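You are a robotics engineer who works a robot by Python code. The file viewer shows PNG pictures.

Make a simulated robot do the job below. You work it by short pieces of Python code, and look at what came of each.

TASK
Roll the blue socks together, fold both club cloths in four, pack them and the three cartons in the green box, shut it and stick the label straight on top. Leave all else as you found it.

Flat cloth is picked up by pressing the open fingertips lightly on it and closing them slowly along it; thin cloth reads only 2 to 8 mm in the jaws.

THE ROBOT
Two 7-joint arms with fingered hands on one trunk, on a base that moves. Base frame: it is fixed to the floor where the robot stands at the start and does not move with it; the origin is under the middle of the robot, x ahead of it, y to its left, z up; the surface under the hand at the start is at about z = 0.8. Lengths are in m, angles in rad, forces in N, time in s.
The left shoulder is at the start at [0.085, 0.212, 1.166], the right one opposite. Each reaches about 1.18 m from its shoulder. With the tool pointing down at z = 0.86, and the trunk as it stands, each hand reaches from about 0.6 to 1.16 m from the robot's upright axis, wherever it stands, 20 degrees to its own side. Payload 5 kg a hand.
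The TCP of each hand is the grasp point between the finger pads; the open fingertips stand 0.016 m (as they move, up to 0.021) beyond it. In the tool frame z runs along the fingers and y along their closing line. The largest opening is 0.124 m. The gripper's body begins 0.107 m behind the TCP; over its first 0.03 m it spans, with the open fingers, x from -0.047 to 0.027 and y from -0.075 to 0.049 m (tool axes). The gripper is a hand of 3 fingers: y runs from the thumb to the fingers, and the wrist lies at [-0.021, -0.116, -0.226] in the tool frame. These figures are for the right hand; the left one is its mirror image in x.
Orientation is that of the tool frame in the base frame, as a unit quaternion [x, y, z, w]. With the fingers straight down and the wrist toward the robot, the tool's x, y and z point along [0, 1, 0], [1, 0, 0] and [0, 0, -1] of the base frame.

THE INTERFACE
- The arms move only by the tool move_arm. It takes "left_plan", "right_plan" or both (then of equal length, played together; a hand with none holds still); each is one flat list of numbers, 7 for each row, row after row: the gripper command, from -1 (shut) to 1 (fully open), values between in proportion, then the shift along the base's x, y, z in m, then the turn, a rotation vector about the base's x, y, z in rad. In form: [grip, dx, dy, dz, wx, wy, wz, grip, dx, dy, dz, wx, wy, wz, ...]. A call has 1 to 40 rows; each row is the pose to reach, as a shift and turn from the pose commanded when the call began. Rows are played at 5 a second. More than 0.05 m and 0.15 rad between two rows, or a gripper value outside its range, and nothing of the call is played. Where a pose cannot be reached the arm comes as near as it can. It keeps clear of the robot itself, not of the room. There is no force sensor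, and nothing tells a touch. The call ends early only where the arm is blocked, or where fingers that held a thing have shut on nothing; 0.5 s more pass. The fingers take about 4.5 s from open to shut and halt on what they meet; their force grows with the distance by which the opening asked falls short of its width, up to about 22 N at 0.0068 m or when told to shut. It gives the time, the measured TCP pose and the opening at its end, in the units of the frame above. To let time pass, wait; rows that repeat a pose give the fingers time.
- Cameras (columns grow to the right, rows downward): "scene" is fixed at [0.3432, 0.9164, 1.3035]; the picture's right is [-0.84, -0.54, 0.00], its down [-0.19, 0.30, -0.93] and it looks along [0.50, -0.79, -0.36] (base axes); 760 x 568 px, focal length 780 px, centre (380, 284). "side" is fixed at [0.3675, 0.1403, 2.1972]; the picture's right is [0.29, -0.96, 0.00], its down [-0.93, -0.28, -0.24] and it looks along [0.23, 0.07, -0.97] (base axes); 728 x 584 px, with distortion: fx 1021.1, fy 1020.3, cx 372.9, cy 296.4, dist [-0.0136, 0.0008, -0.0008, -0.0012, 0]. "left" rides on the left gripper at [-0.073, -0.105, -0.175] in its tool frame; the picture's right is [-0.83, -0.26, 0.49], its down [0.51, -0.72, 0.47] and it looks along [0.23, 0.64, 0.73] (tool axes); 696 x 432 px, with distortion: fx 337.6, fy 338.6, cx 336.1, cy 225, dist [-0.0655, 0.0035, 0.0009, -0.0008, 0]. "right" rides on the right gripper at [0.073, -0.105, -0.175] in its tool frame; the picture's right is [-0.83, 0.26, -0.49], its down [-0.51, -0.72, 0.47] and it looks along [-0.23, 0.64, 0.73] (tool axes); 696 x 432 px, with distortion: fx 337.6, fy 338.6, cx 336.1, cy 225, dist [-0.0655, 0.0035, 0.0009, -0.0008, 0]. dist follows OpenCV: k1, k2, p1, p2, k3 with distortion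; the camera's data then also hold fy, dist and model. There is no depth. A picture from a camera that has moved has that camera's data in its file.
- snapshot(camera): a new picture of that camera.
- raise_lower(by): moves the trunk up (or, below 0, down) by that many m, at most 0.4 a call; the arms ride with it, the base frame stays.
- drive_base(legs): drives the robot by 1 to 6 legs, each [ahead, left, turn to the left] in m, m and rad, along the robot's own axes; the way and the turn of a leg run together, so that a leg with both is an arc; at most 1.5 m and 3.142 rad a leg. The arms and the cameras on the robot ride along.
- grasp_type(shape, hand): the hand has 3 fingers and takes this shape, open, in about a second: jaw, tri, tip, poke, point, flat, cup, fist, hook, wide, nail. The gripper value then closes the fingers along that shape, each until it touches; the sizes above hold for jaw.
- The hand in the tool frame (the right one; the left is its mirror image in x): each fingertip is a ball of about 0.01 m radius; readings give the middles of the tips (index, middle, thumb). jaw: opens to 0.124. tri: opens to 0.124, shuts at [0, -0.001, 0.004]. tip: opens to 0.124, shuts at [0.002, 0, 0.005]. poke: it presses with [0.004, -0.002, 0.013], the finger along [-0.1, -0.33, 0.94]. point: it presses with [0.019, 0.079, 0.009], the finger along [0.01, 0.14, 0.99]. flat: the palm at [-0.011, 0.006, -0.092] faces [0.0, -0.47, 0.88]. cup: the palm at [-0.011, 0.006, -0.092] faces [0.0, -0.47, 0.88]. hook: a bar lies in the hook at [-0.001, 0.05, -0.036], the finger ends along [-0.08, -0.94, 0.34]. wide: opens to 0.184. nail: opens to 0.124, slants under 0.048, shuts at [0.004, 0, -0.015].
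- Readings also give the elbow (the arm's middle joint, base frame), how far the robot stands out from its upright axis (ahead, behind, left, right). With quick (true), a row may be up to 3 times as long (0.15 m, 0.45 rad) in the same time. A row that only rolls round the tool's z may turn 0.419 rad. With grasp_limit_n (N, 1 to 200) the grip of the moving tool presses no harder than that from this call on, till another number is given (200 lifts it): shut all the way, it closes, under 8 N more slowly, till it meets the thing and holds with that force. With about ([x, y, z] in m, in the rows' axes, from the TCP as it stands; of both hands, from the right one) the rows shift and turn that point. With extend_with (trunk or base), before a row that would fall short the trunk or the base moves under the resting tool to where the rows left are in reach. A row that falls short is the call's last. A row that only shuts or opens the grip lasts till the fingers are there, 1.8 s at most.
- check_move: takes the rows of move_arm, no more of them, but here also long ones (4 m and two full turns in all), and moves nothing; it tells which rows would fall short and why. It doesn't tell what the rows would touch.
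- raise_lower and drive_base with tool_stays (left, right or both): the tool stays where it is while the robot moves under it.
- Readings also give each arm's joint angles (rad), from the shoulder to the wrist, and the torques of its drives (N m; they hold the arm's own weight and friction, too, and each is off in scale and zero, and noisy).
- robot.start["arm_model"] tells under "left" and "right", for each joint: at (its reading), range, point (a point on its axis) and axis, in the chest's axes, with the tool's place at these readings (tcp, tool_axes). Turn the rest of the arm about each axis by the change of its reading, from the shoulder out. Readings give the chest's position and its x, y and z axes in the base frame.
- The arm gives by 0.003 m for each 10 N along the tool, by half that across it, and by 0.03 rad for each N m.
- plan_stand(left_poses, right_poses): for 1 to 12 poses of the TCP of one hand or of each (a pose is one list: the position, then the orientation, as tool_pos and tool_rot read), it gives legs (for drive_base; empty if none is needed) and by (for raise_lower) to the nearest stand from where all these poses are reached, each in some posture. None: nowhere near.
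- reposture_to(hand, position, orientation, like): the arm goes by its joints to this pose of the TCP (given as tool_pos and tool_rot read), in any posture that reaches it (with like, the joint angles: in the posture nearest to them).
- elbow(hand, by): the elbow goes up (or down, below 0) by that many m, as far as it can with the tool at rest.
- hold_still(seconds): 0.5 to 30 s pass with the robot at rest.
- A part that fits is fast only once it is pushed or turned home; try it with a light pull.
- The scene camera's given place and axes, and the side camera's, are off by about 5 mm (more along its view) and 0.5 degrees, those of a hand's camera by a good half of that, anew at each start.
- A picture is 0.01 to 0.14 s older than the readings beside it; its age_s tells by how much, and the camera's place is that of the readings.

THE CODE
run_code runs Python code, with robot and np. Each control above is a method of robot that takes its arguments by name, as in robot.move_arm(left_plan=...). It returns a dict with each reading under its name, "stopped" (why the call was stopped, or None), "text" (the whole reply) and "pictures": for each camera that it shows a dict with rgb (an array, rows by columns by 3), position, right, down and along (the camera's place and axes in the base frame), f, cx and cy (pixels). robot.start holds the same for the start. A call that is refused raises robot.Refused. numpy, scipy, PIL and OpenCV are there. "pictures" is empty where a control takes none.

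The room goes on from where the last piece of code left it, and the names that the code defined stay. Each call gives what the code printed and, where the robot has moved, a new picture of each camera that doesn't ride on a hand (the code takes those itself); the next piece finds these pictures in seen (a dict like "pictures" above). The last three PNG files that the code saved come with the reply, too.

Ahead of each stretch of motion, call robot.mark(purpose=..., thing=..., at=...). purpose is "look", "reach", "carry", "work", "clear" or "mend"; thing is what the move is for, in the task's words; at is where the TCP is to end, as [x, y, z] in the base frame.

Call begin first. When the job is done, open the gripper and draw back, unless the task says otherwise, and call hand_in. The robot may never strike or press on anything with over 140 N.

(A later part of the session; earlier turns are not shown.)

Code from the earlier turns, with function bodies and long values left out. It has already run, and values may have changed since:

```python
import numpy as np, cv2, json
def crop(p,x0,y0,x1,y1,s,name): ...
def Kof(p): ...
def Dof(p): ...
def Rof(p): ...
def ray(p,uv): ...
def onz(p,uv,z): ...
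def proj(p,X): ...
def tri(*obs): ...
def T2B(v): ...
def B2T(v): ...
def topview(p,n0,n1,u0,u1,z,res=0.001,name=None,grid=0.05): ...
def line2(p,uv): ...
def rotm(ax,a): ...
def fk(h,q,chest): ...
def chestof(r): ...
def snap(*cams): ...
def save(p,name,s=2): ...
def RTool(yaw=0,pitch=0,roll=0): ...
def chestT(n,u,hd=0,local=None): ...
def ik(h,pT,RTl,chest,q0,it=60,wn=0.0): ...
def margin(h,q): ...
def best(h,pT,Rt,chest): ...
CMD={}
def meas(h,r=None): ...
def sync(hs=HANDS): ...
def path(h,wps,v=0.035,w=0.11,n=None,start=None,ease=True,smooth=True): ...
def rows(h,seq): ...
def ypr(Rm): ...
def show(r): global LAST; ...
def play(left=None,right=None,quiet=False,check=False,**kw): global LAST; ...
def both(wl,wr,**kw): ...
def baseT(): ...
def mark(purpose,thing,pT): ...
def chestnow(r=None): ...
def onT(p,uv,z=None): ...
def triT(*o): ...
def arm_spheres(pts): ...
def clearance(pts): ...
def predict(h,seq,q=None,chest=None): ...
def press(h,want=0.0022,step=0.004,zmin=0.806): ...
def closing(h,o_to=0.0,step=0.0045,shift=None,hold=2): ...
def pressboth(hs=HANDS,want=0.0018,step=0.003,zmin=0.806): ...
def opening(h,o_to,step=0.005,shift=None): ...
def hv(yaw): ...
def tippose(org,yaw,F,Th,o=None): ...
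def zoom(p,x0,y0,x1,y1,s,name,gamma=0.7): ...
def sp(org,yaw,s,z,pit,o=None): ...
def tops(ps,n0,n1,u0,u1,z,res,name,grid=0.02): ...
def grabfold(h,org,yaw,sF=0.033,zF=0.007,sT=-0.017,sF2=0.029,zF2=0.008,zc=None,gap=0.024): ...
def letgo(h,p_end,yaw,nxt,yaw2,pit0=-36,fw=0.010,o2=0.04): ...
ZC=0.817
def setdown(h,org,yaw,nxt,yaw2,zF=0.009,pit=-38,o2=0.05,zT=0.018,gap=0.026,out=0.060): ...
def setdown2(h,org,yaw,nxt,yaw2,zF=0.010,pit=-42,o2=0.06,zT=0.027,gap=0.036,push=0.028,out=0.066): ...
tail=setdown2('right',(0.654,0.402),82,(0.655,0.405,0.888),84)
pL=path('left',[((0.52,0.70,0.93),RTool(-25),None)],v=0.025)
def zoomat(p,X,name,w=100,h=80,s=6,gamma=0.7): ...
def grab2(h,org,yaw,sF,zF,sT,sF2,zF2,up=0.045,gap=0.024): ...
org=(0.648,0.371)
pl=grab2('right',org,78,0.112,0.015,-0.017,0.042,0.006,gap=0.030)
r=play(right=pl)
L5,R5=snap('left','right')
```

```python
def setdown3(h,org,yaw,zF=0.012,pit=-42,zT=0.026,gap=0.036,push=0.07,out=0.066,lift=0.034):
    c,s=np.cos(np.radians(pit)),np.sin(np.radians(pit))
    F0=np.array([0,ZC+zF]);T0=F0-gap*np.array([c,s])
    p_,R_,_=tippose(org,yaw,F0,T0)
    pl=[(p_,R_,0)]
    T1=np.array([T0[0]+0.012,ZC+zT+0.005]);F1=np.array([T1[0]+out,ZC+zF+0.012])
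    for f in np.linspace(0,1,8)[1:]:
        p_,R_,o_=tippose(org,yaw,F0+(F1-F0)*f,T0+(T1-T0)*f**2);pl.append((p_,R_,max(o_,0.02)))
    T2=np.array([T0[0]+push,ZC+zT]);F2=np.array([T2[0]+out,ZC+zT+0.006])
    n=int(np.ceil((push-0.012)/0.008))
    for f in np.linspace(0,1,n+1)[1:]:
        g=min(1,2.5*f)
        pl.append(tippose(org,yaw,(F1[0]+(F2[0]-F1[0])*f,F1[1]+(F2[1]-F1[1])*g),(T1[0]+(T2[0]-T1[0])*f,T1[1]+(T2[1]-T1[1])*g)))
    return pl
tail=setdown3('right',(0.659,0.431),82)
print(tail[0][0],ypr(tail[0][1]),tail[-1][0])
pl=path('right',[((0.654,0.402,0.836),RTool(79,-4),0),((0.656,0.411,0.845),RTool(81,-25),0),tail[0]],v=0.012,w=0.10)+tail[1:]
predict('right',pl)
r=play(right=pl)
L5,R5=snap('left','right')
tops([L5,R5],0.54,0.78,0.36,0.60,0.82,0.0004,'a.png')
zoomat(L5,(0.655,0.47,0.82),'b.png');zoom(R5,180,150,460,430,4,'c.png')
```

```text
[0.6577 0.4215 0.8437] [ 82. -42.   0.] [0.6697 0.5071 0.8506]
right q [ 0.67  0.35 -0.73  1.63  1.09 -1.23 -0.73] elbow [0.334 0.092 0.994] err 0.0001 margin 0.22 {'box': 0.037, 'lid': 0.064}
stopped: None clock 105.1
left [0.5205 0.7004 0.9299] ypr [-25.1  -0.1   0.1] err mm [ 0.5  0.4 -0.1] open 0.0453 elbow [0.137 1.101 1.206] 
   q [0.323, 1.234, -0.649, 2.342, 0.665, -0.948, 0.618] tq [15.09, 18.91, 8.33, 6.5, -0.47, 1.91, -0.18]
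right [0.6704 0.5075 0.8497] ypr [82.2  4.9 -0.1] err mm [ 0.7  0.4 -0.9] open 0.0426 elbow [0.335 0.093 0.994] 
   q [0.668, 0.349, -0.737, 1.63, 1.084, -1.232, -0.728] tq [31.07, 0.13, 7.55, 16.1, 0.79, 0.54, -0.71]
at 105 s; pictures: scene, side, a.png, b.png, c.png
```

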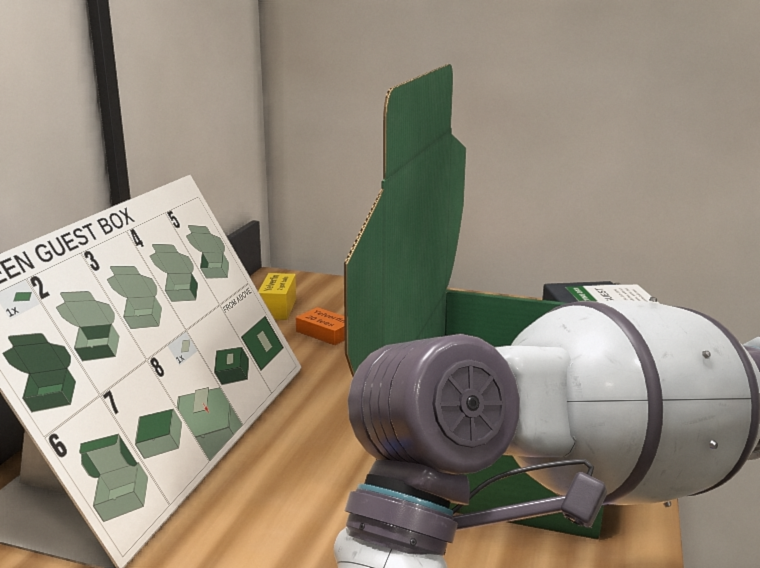

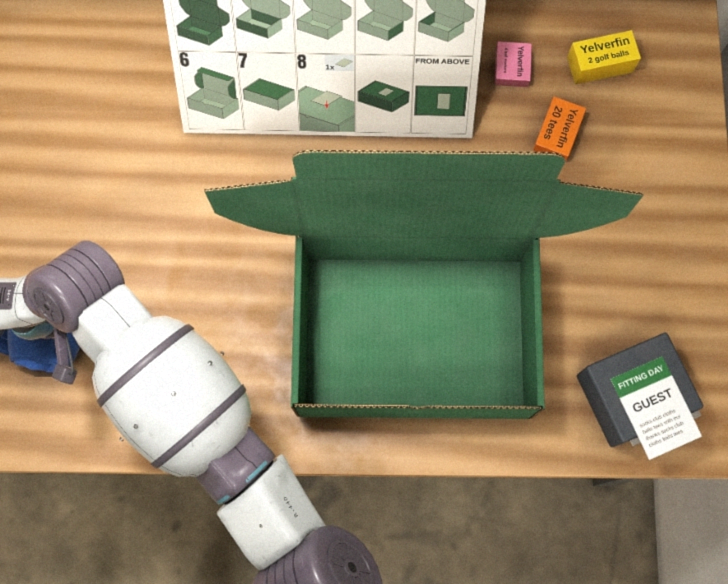

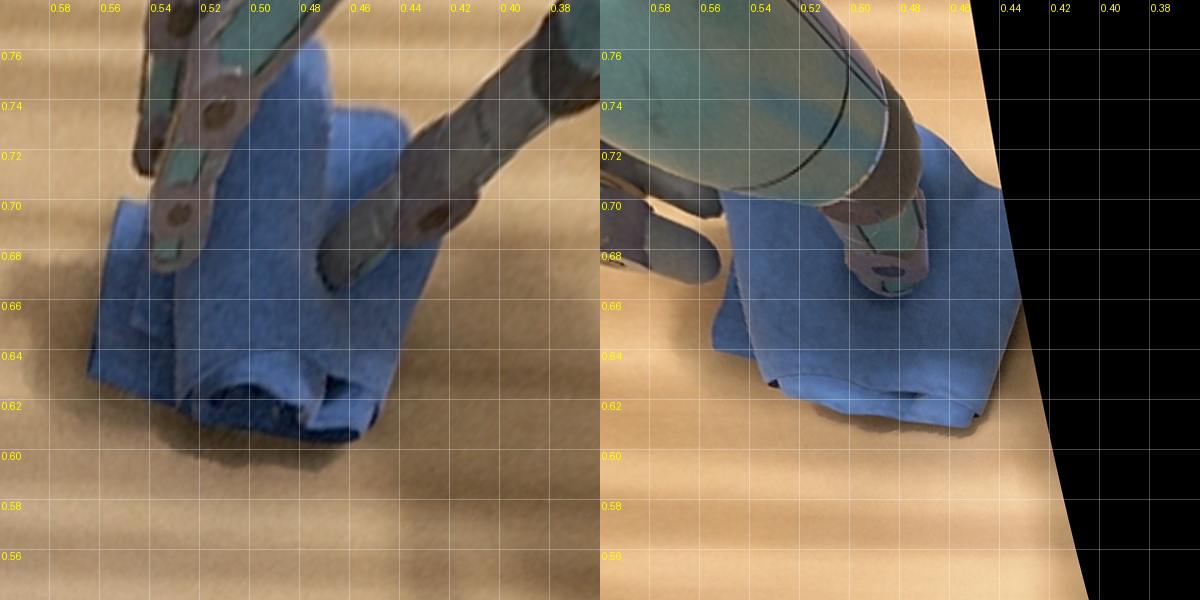

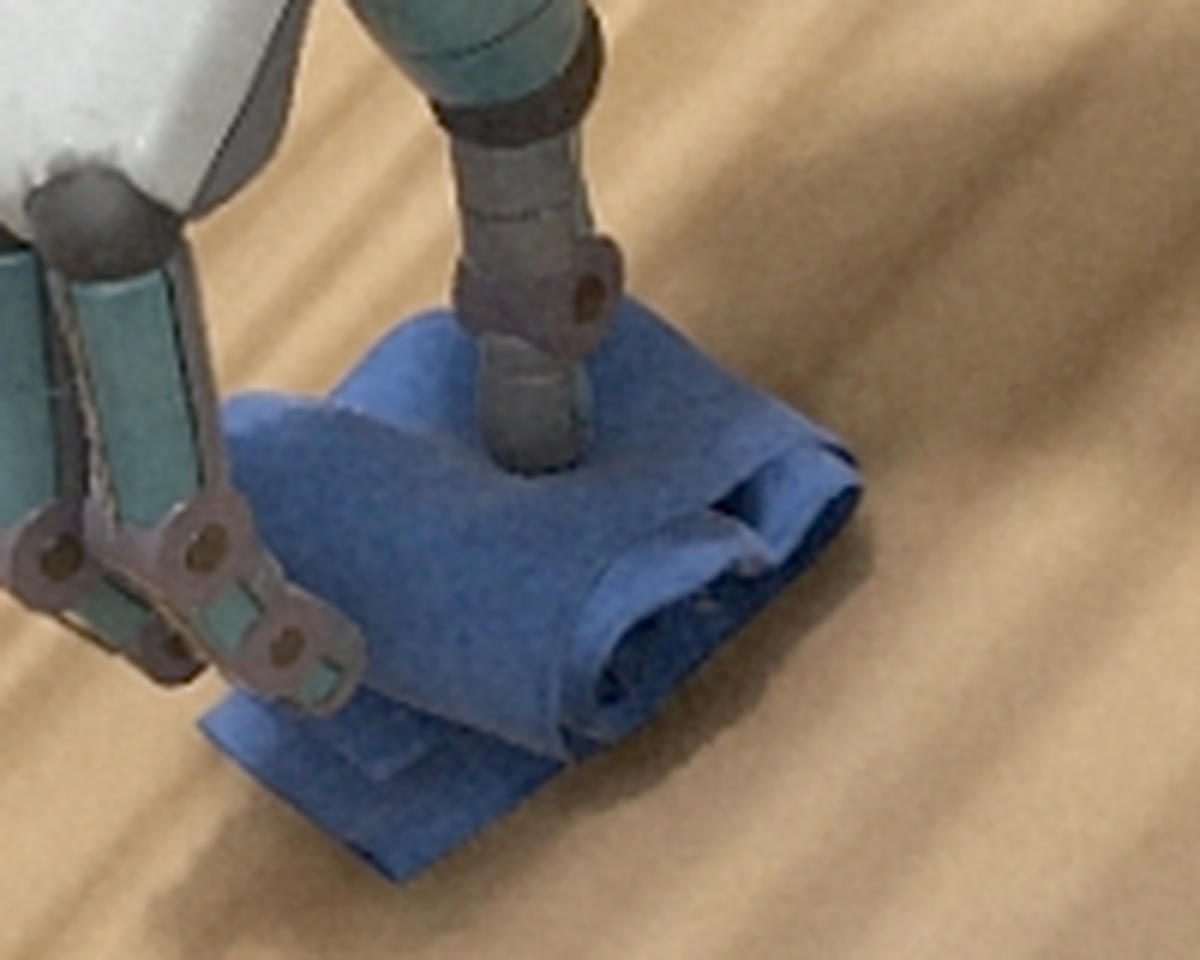

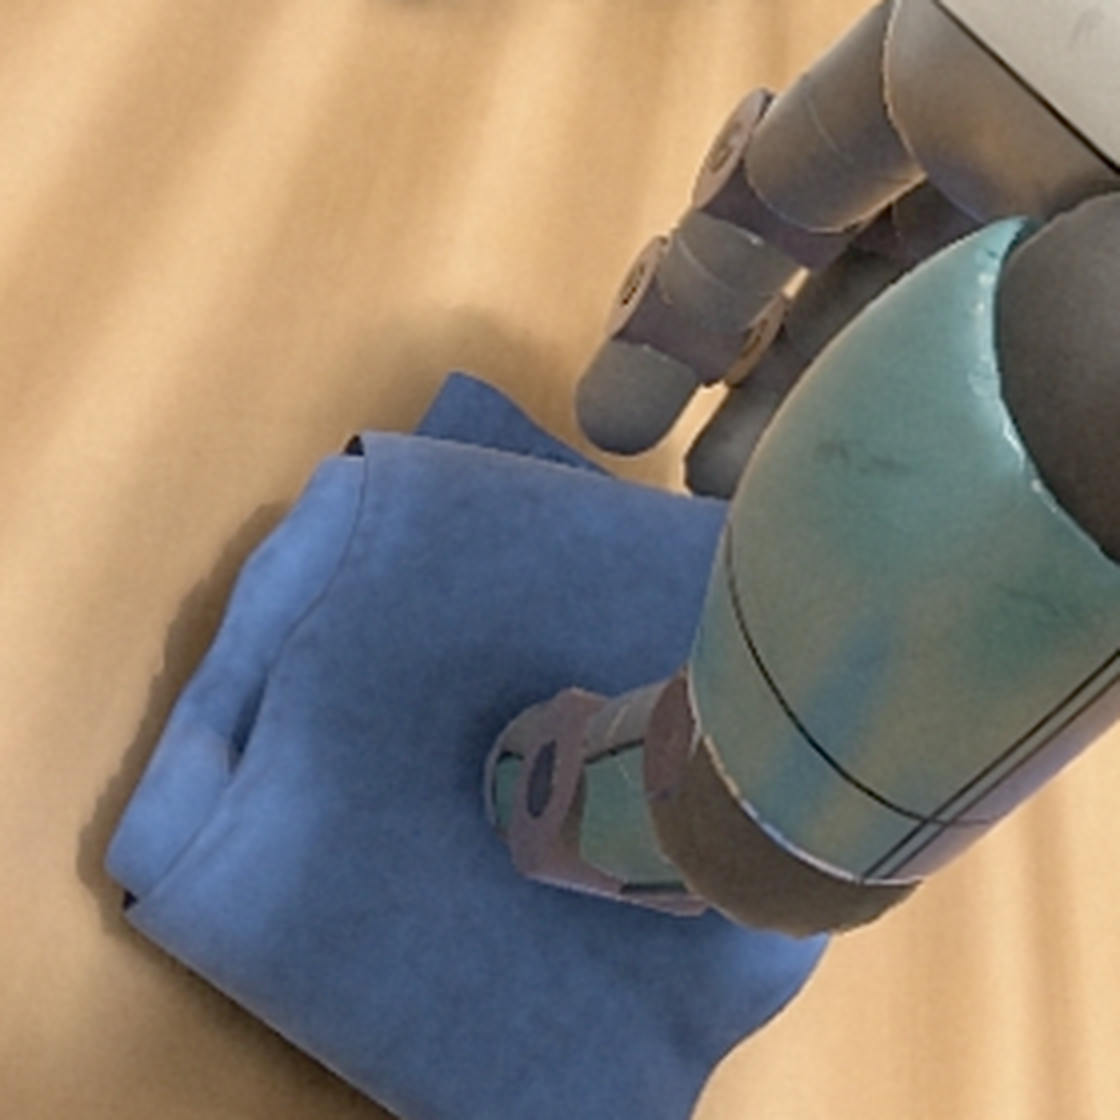

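```python
org=(0.660,0.431);yw=82
pl=[]
for F,T_ in [((0.114,0.033),(0.040,0.024)),((0.118,0.029),(0.037,0.020)),((0.121,0.022),(0.034,0.015)),((0.121,0.016),(0.032,0.011)),((0.121,0.013),(0.031,0.008))]:
    pl.append(tippose(org,yw,(F[0],ZC+F[1]),(T_[0],ZC+T_[1])))
for f in np.linspace(0,1,11)[1:]:
    pl.append(tippose(org,yw,(0.121-0.040*f,ZC+0.013+0.002*f),(0.031+0.010*f,ZC+0.008)))
pl+=[(pl[-1][0],pl[-1][1],0.0)]*2
predict('right',pl)
r=play(right=pl);print(r['right_fingertips'])
L5,R5=snap('left','right')
zoomat(L5,(0.655,0.47,0.82),'b.png');zoom(R5,180,150,460,430,4,'c.png')
```

```text
right q [ 0.61  0.38 -0.69  1.62  1.17 -1.16 -0.83] elbow [0.312 0.079 0.985] err 0.0002 margin 0.74 {'box': 0.056, 'lid': 0.085}
stopped: None clock 109.6
left [0.5203 0.7003 0.93  ] ypr [-25.   -0.1   0.1] err mm [0.3 0.3 0. ] open 0.0453 elbow [0.137 1.101 1.206] 
   q [0.323, 1.236, -0.649, 2.342, 0.665, -0.946, 0.618] tq [15.62, 19.01, 7.75, 6.65, -0.47, 1.79, -0.19]
right [0.6691 0.4917 0.8326] ypr [82.1  9.8  0.1] err mm [ 0.6  0.1 -0.5] open 0.0144 elbow [0.314 0.08  0.986] 
   q [0.614, 0.377, -0.695, 1.613, 1.168, -1.162, -0.831] tq [28.66, 1.19, 7.1, 15.58, 0.68, 0.25, -0.7]
[[0.0075, 0.0123, 0.0043], [-0.0148, 0.0137, 0.0042], [-0.0003, -0.0157, 0.0013]]
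at 110 s; pictures: scene, side, b.png, c.png
```

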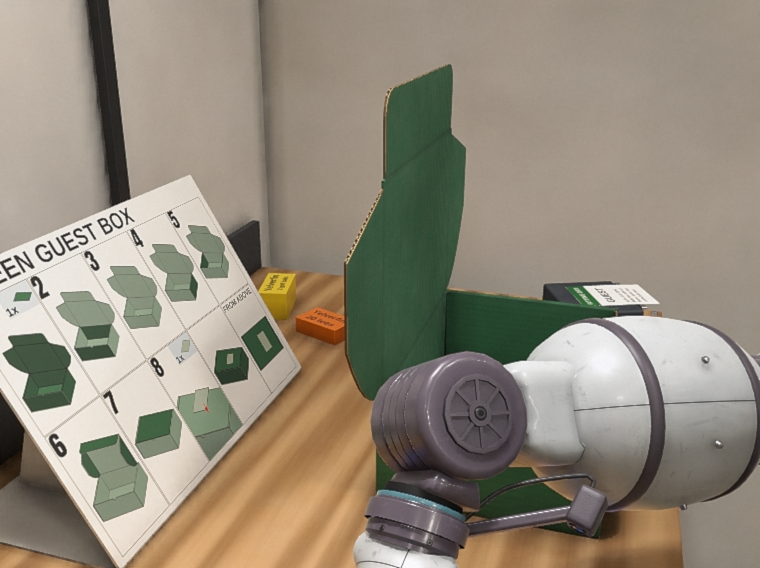

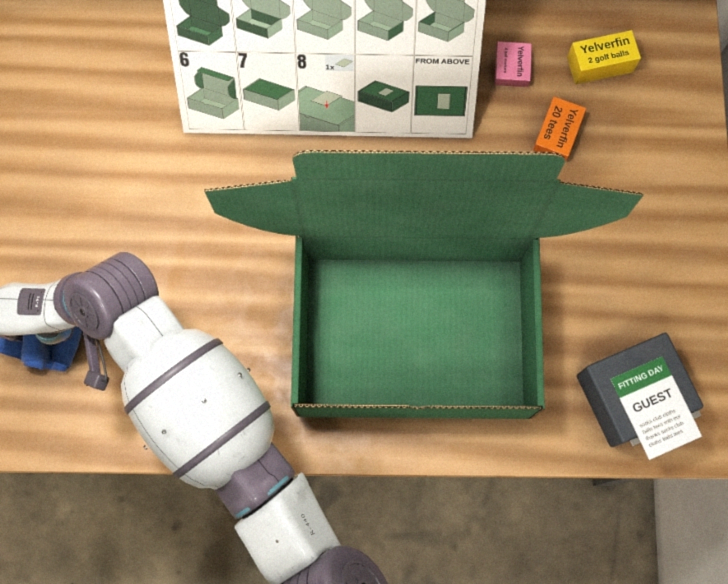

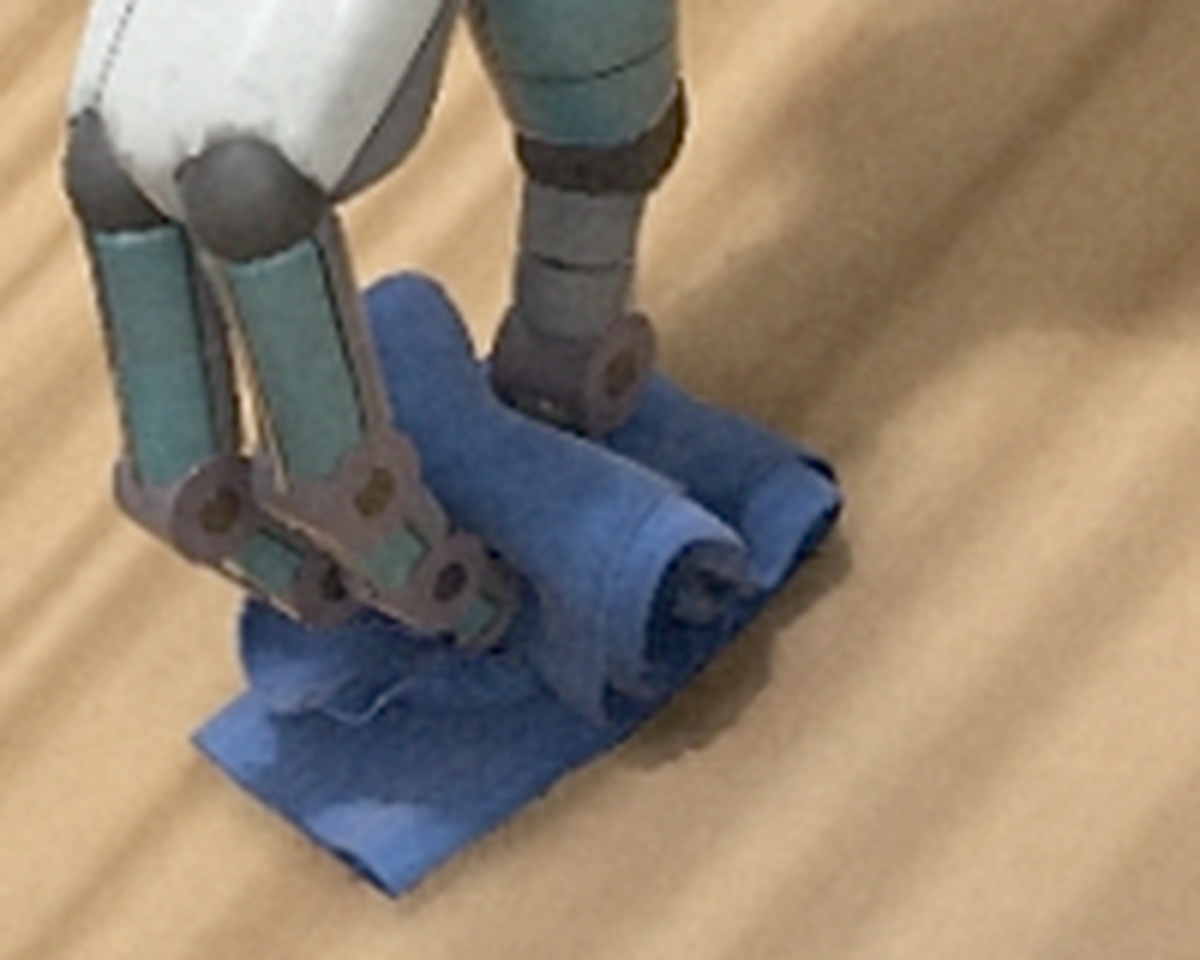

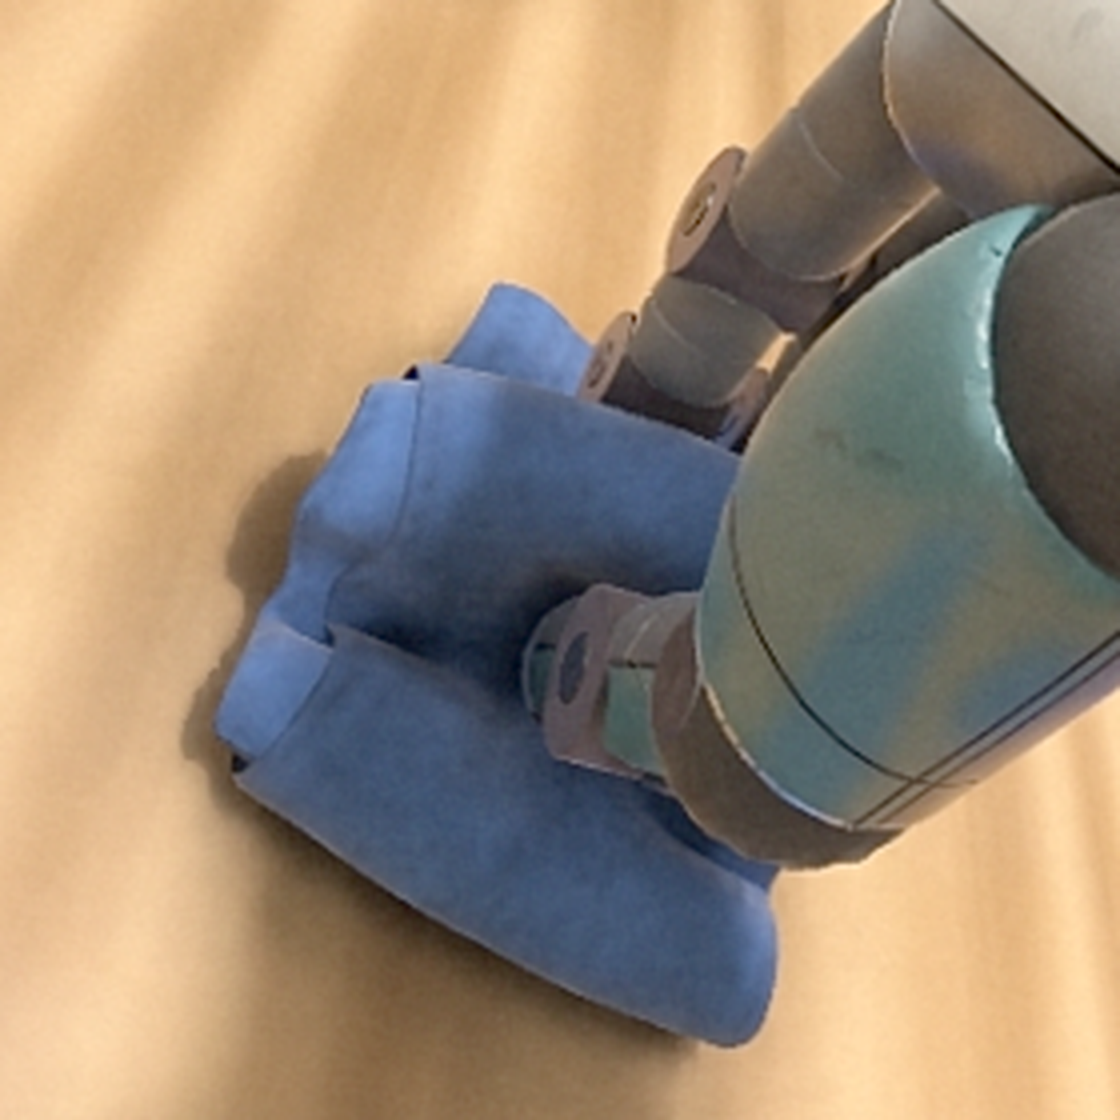

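```python
pl=path('right',[((0.668,0.486,0.852),RTool(82,8),0),((0.664,0.455,0.864),RTool(82,-5),0),((0.661,0.432,0.858),RTool(82,-20),0)],v=0.014,w=0.10)
predict('right',pl)
r=play(right=pl);print(r['right_fingertips'])
L5,R5=snap('left','right')
zoomat(L5,(0.655,0.46,0.83),'b.png');zoom(R5,180,150,460,430,4,'c.png')
```

```text
right q [ 0.81  0.39 -0.89  1.66  0.91 -1.54 -0.54] elbow [0.38  0.078 1.035] err 0.0002 margin 0.46 {'box': 0.06, 'lid': 0.085}
stopped: None clock 112.7
left [0.5205 0.7003 0.93  ] ypr [-25.   -0.1   0.1] err mm [0.5 0.3 0. ] open 0.0453 elbow [0.137 1.101 1.206] 
   q [0.323, 1.236, -0.649, 2.342, 0.665, -0.946, 0.618] tq [14.95, 18.84, 7.19, 6.51, -0.51, 1.68, -0.16]
right [0.661  0.4325 0.8577] ypr [ 81.9 -20.1   0. ] err mm [-0.   0.5 -0.3] open 0.0072 elbow [0.38  0.079 1.035] 
   q [0.81, 0.389, -0.887, 1.656, 0.915, -1.546, -0.536] tq [33.5, 0.34, 9.88, 14.42, 0.43, -0.07, -0.75]
[[0.0079, 0.0097, 0.004], [-0.0159, 0.0109, 0.0036], [-0.0002, -0.0176, 0.004]]
at 113 s; pictures: scene, side, b.png, c.png
```

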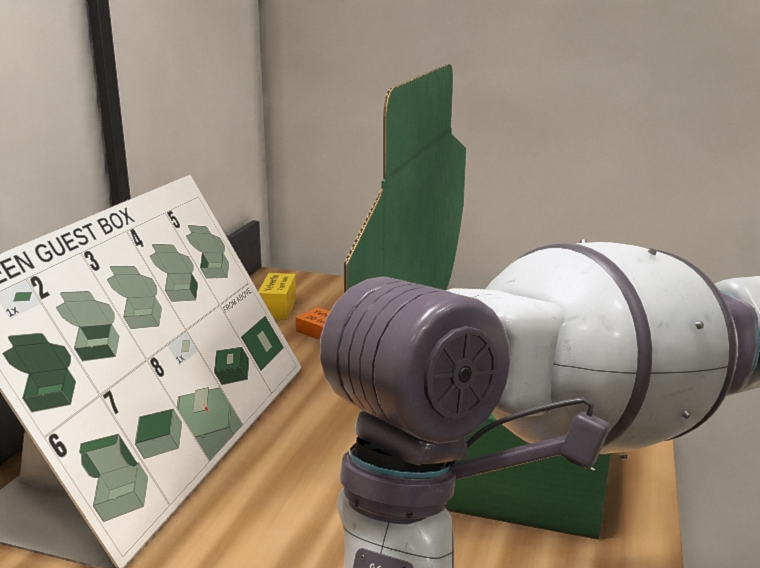

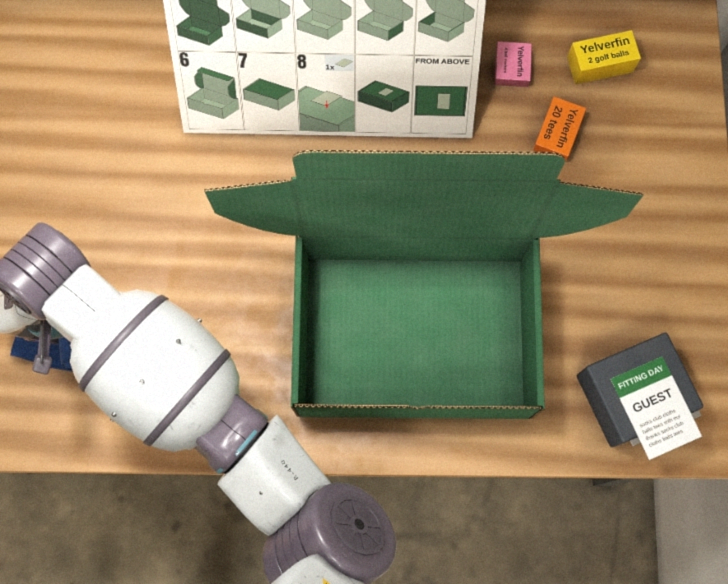

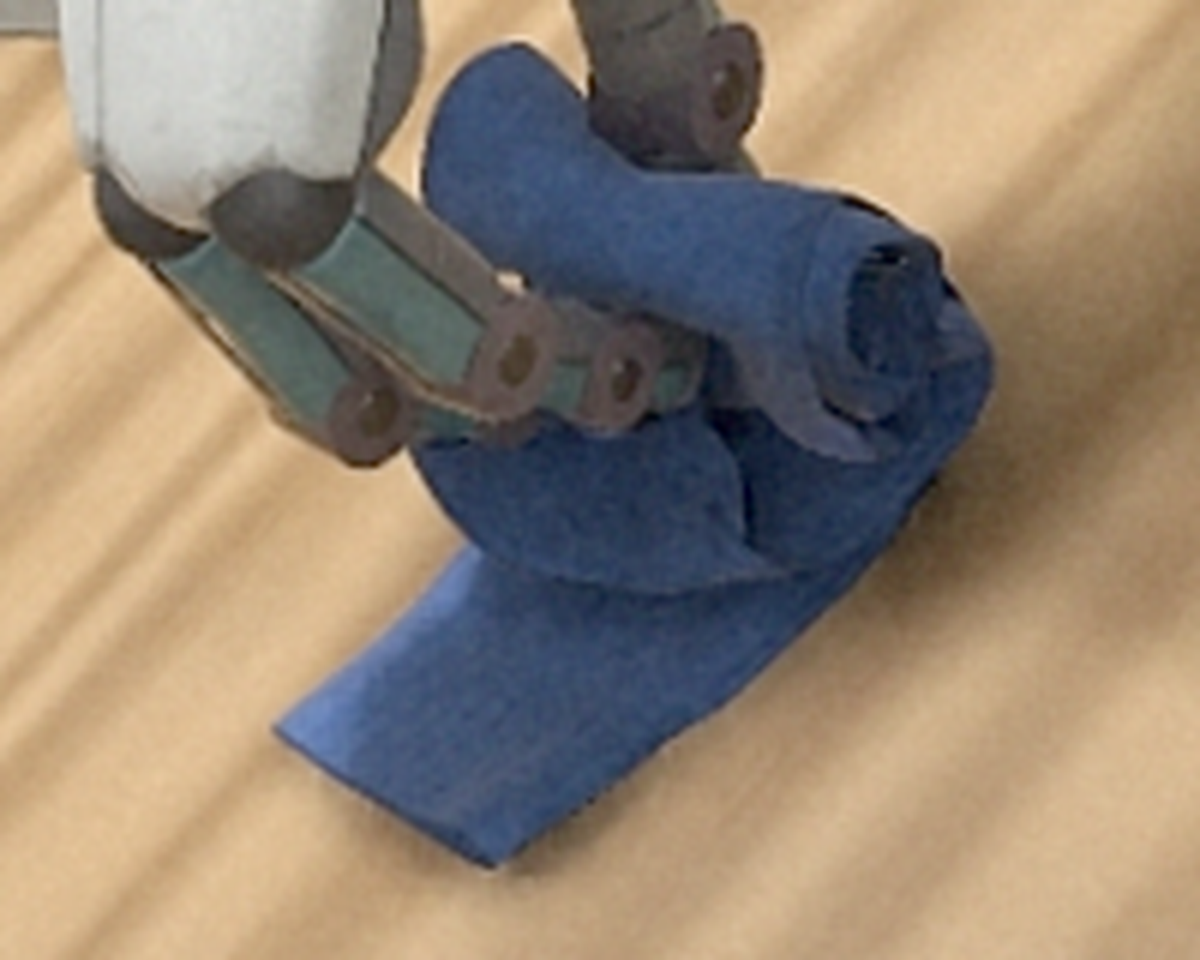

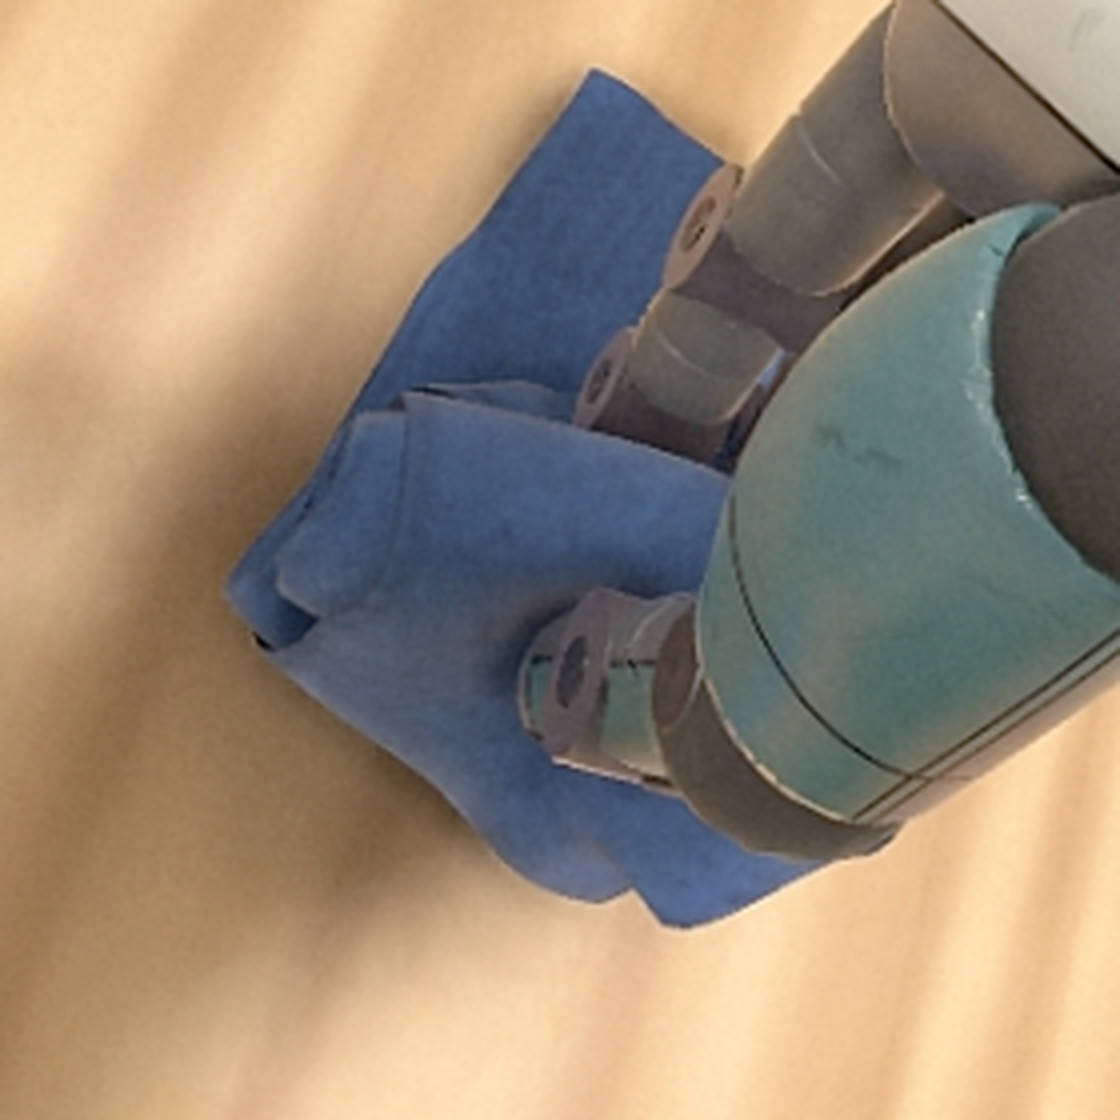

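```python
pl=setdown('right',(0.662,0.440),82,(0.663,0.442,0.892),82,zF=0.012,pit=-44,o2=0.065,zT=0.030,gap=0.030,out=0.064)
predict('right',pl)
r=play(right=pl)
L5,R5=snap('left','right')
tops([L5,R5],0.54,0.78,0.34,0.58,0.82,0.0004,'a.png')
zoomat(L5,(0.655,0.46,0.83),'b.png');zoom(R5,180,150,460,430,4,'c.png')
```

```text
right q [ 0.66  0.47 -0.68  1.74  1.17 -1.28 -0.72] elbow [0.325 0.038 1.012] err 0.0 margin 0.21 {'box': 0.08, 'lid': 0.066}
stopped: None clock 116.9
left [0.5204 0.7002 0.9299] ypr [-25.   -0.1   0.1] err mm [ 0.4  0.2 -0.1] open 0.0453 elbow [0.137 1.101 1.206] 
   q [0.323, 1.236, -0.649, 2.34, 0.665, -0.946, 0.618] tq [16.7, 19.2, 8.03, 6.52, -0.64, 1.61, -0.22]
right [0.6634 0.4419 0.8918] ypr [82.2  4.7 -0. ] err mm [ 0.4 -0.1 -0.2] open 0.0615 elbow [0.326 0.039 1.012] 
   q [0.668, 0.464, -0.682, 1.737, 1.171, -1.292, -0.716] tq [31.63, 3.64, 8.92, 15.72, 0.9, 0.42, -0.67]
at 117 s; pictures: scene, side, a.png, b.png, c.png
```

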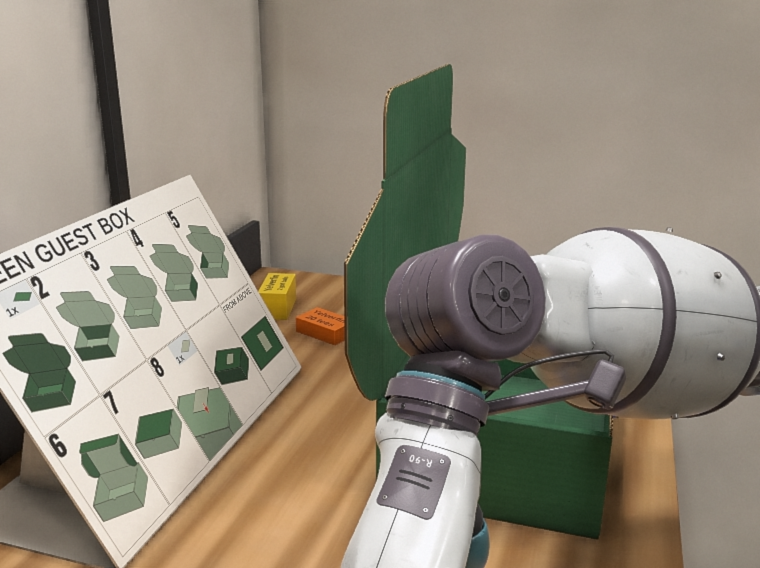

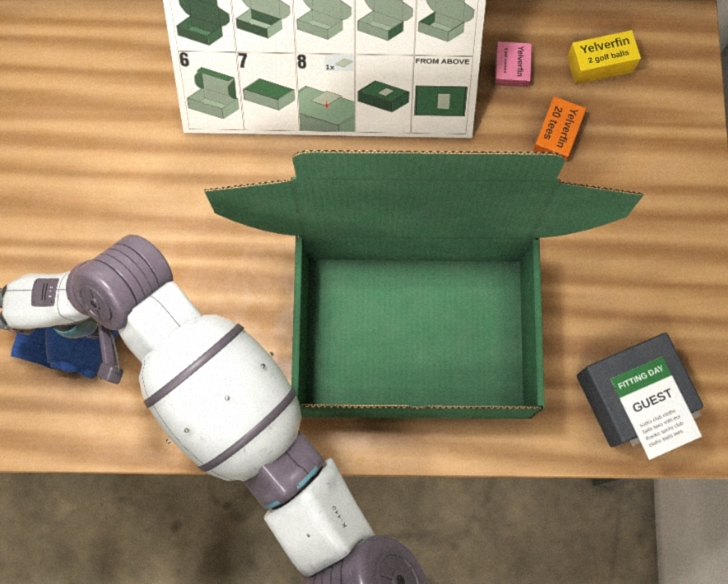

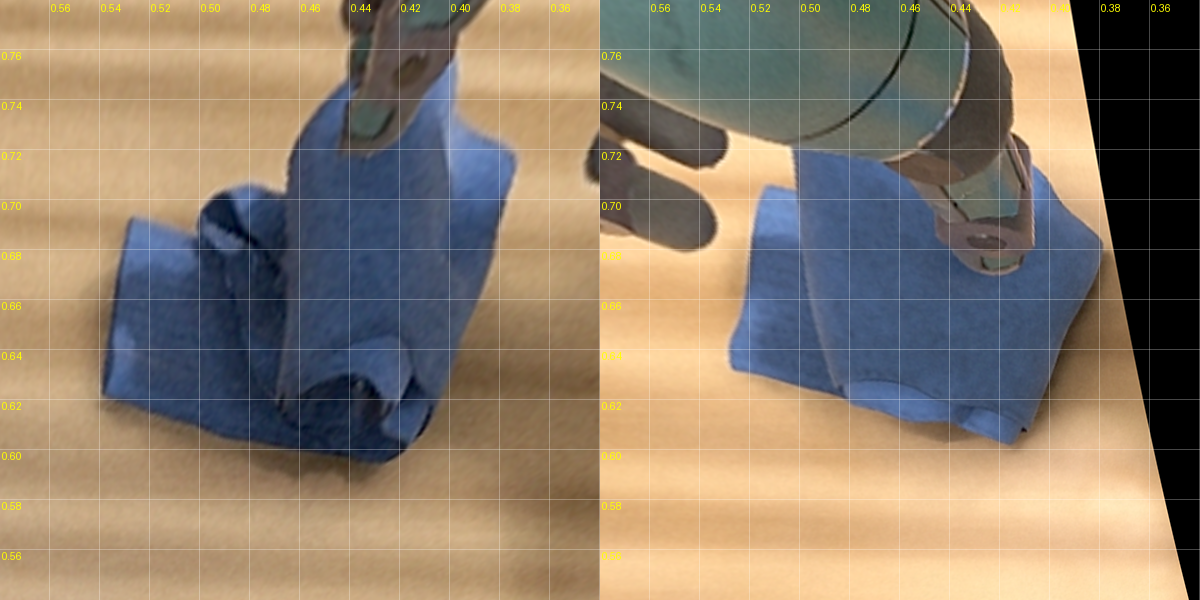

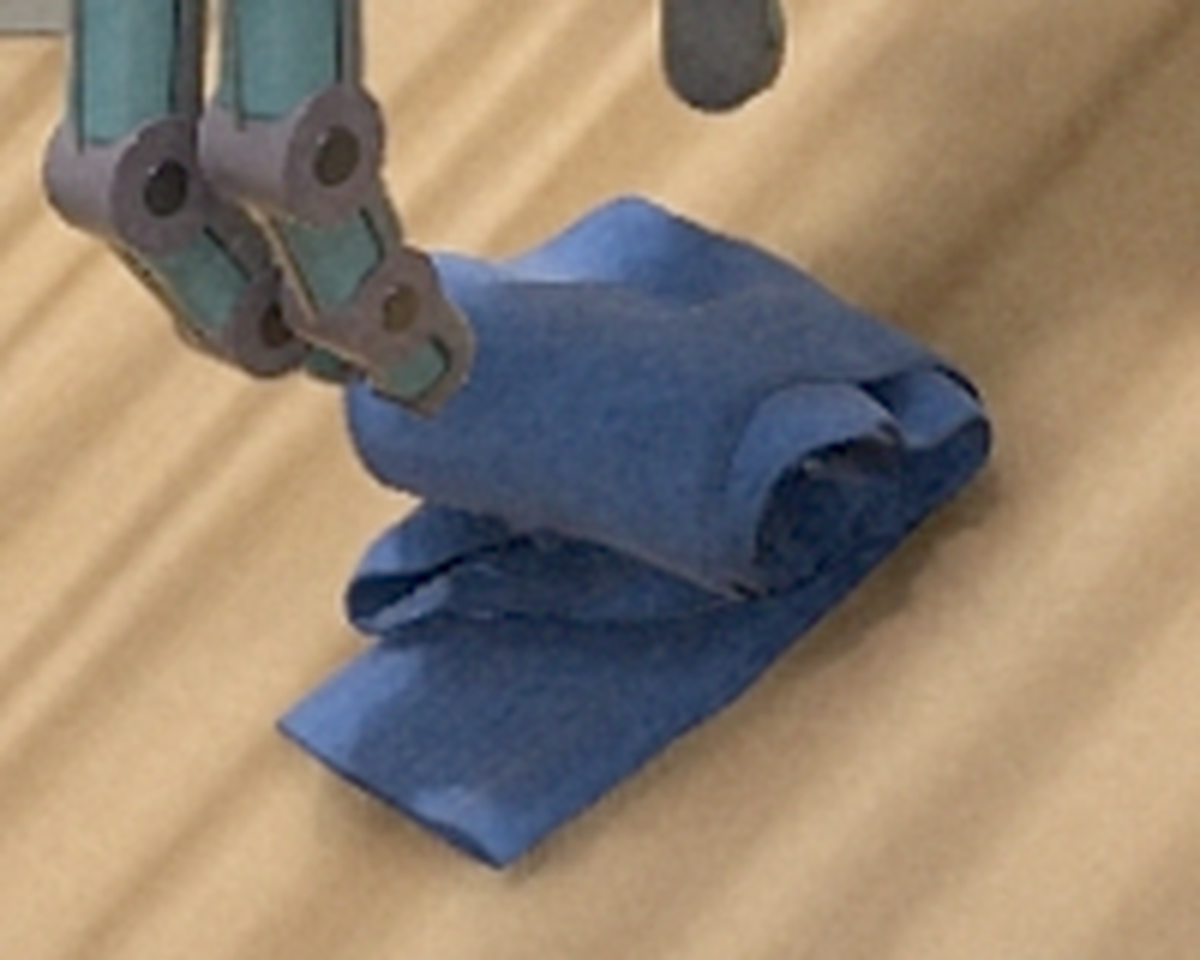

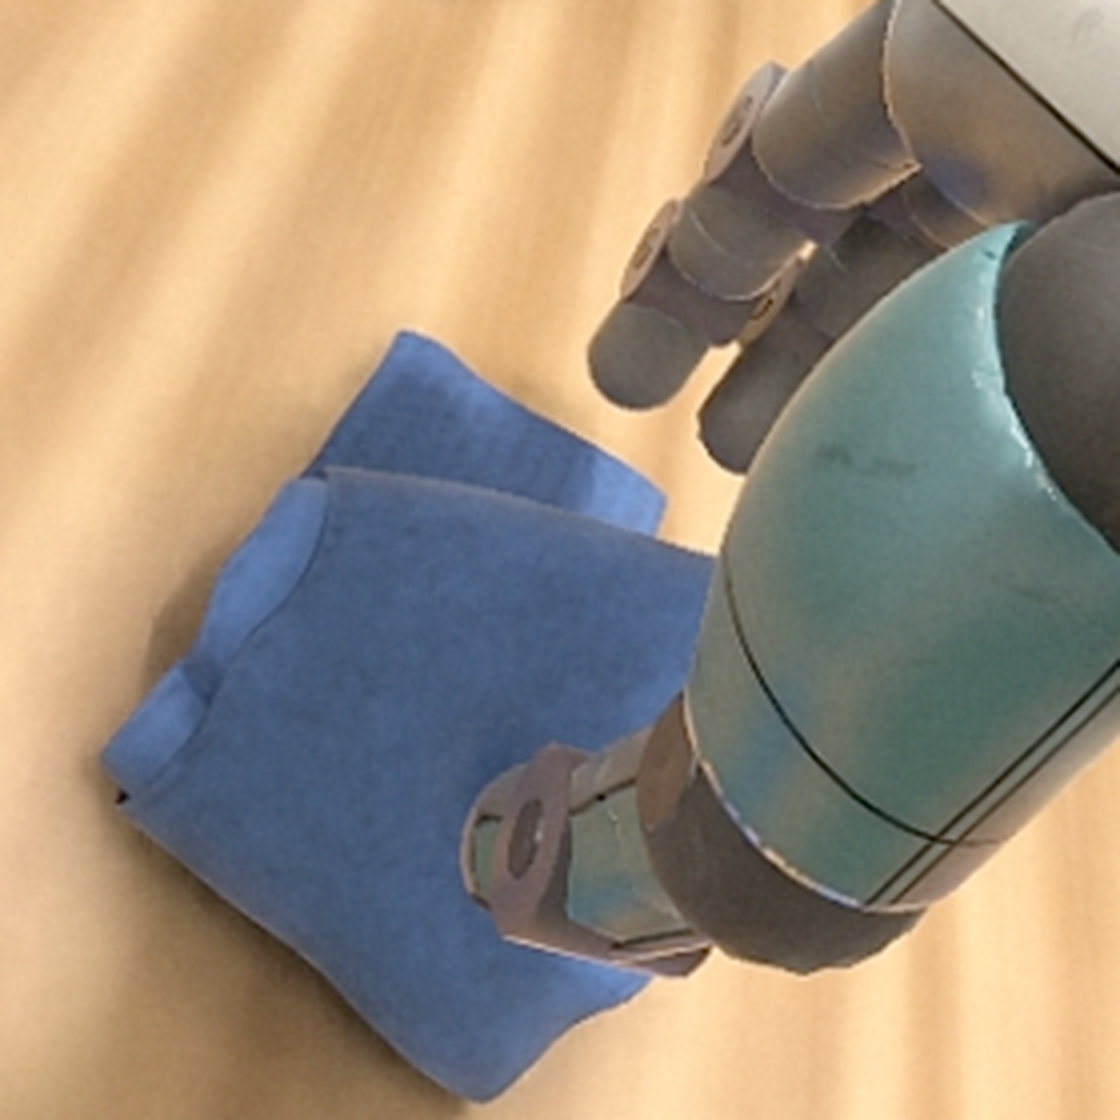

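```python
org=(0.661,0.431);yw=84
a=tippose(org,yw,(0.076,ZC+0.024),(-0.014,ZC+0.013))
pl=path('right',[(a[0]+[0,0,0.035],a[1],a[2]),a],v=0.012)
for f in np.linspace(0,1,12)[1:]:
    pl.append(tippose(org,yw,(0.076-0.040*f,ZC+0.024+0.001*f),(-0.014+0.016*f,ZC+0.013+0.002*f)))
pl+=[(pl[-1][0],pl[-1][1],0.0)]*2
predict('right',pl)
r=play(right=pl);print(r['right_fingertips'])
L5,R5=snap('left','right')
zoomat(L5,(0.655,0.46,0.83),'a.png')
pl=path('right',[((0.663,0.447,0.872),RTool(84,10),0),((0.661,0.425,0.892),RTool(83,-8),0)],v=0.016,w=0.10)
predict('right',pl)
r=play(right=pl);print(r['right_fingertips'])
L5,R5=snap('left','right')
zoomat(L5,(0.655,0.45,0.85),'b.png');zoom(R5,180,150,460,430,4,'c.png')
```

```text
right q [ 0.56  0.45 -0.61  1.63  1.35 -1.15 -0.99] elbow [0.288 0.046 0.986] err 0.0002 margin 0.73 {'box': 0.028, 'lid': 0.05}
stopped: None clock 121.5
left [0.5204 0.7002 0.93  ] ypr [-25.   -0.1   0.1] err mm [0.4 0.2 0. ] open 0.0453 elbow [0.137 1.101 1.206] 
   q [0.323, 1.236, -0.649, 2.342, 0.665, -0.946, 0.618] tq [15.66, 18.16, 7.75, 6.49, -0.6, 1.66, -0.14]
right [0.6634 0.4499 0.8416] ypr [83.9 16.2 -0. ] err mm [0.5 0.3 0. ] open 0.012 elbow [0.29  0.046 0.986] 
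   q [0.562, 0.447, -0.62, 1.628, 1.342, -1.143, -0.981] tq [28.72, 4.52, 7.7, 16.1, 1.11, 0.37, -0.73]
[[0.0079, 0.0129, 0.004], [-0.0157, 0.0139, 0.0038], [-0.0001, -0.0154, 0.0031]]
right q [ 0.76  0.46 -0.79  1.74  1.07 -1.44 -0.61] elbow [0.358 0.042 1.035] err 0.0 margin 0.57 {'box': 0.038, 'lid': 0.052}
stopped: None clock 123.4
left [0.5205 0.7004 0.9298] ypr [-25.1  -0.1   0.1] err mm [ 0.5  0.4 -0.2] open 0.0453 elbow [0.137 1.101 1.206] 
   q [0.323, 1.234, -0.649, 2.342, 0.665, -0.948, 0.618] tq [14.65, 19.39, 8.08, 7.48, -0.43, 1.85, -0.16]
right [0.6618 0.4254 0.8918] ypr [82.9 -8.1 -0. ] err mm [ 0.8  0.4 -0.2] open 0.0084 elbow [0.358 0.044 1.034] 
   q [0.764, 0.463, -0.787, 1.737, 1.061, -1.436, -0.607] tq [33.59, 2.26, 9.92, 14.93, 0.57, 0.16, -0.7]
[[0.0089, 0.0108, 0.0033], [-0.0149, 0.0115, 0.0042], [0.0005, -0.016, 0.0039]]
at 124 s; pictures: scene, side, a.png, b.png, c.png
```

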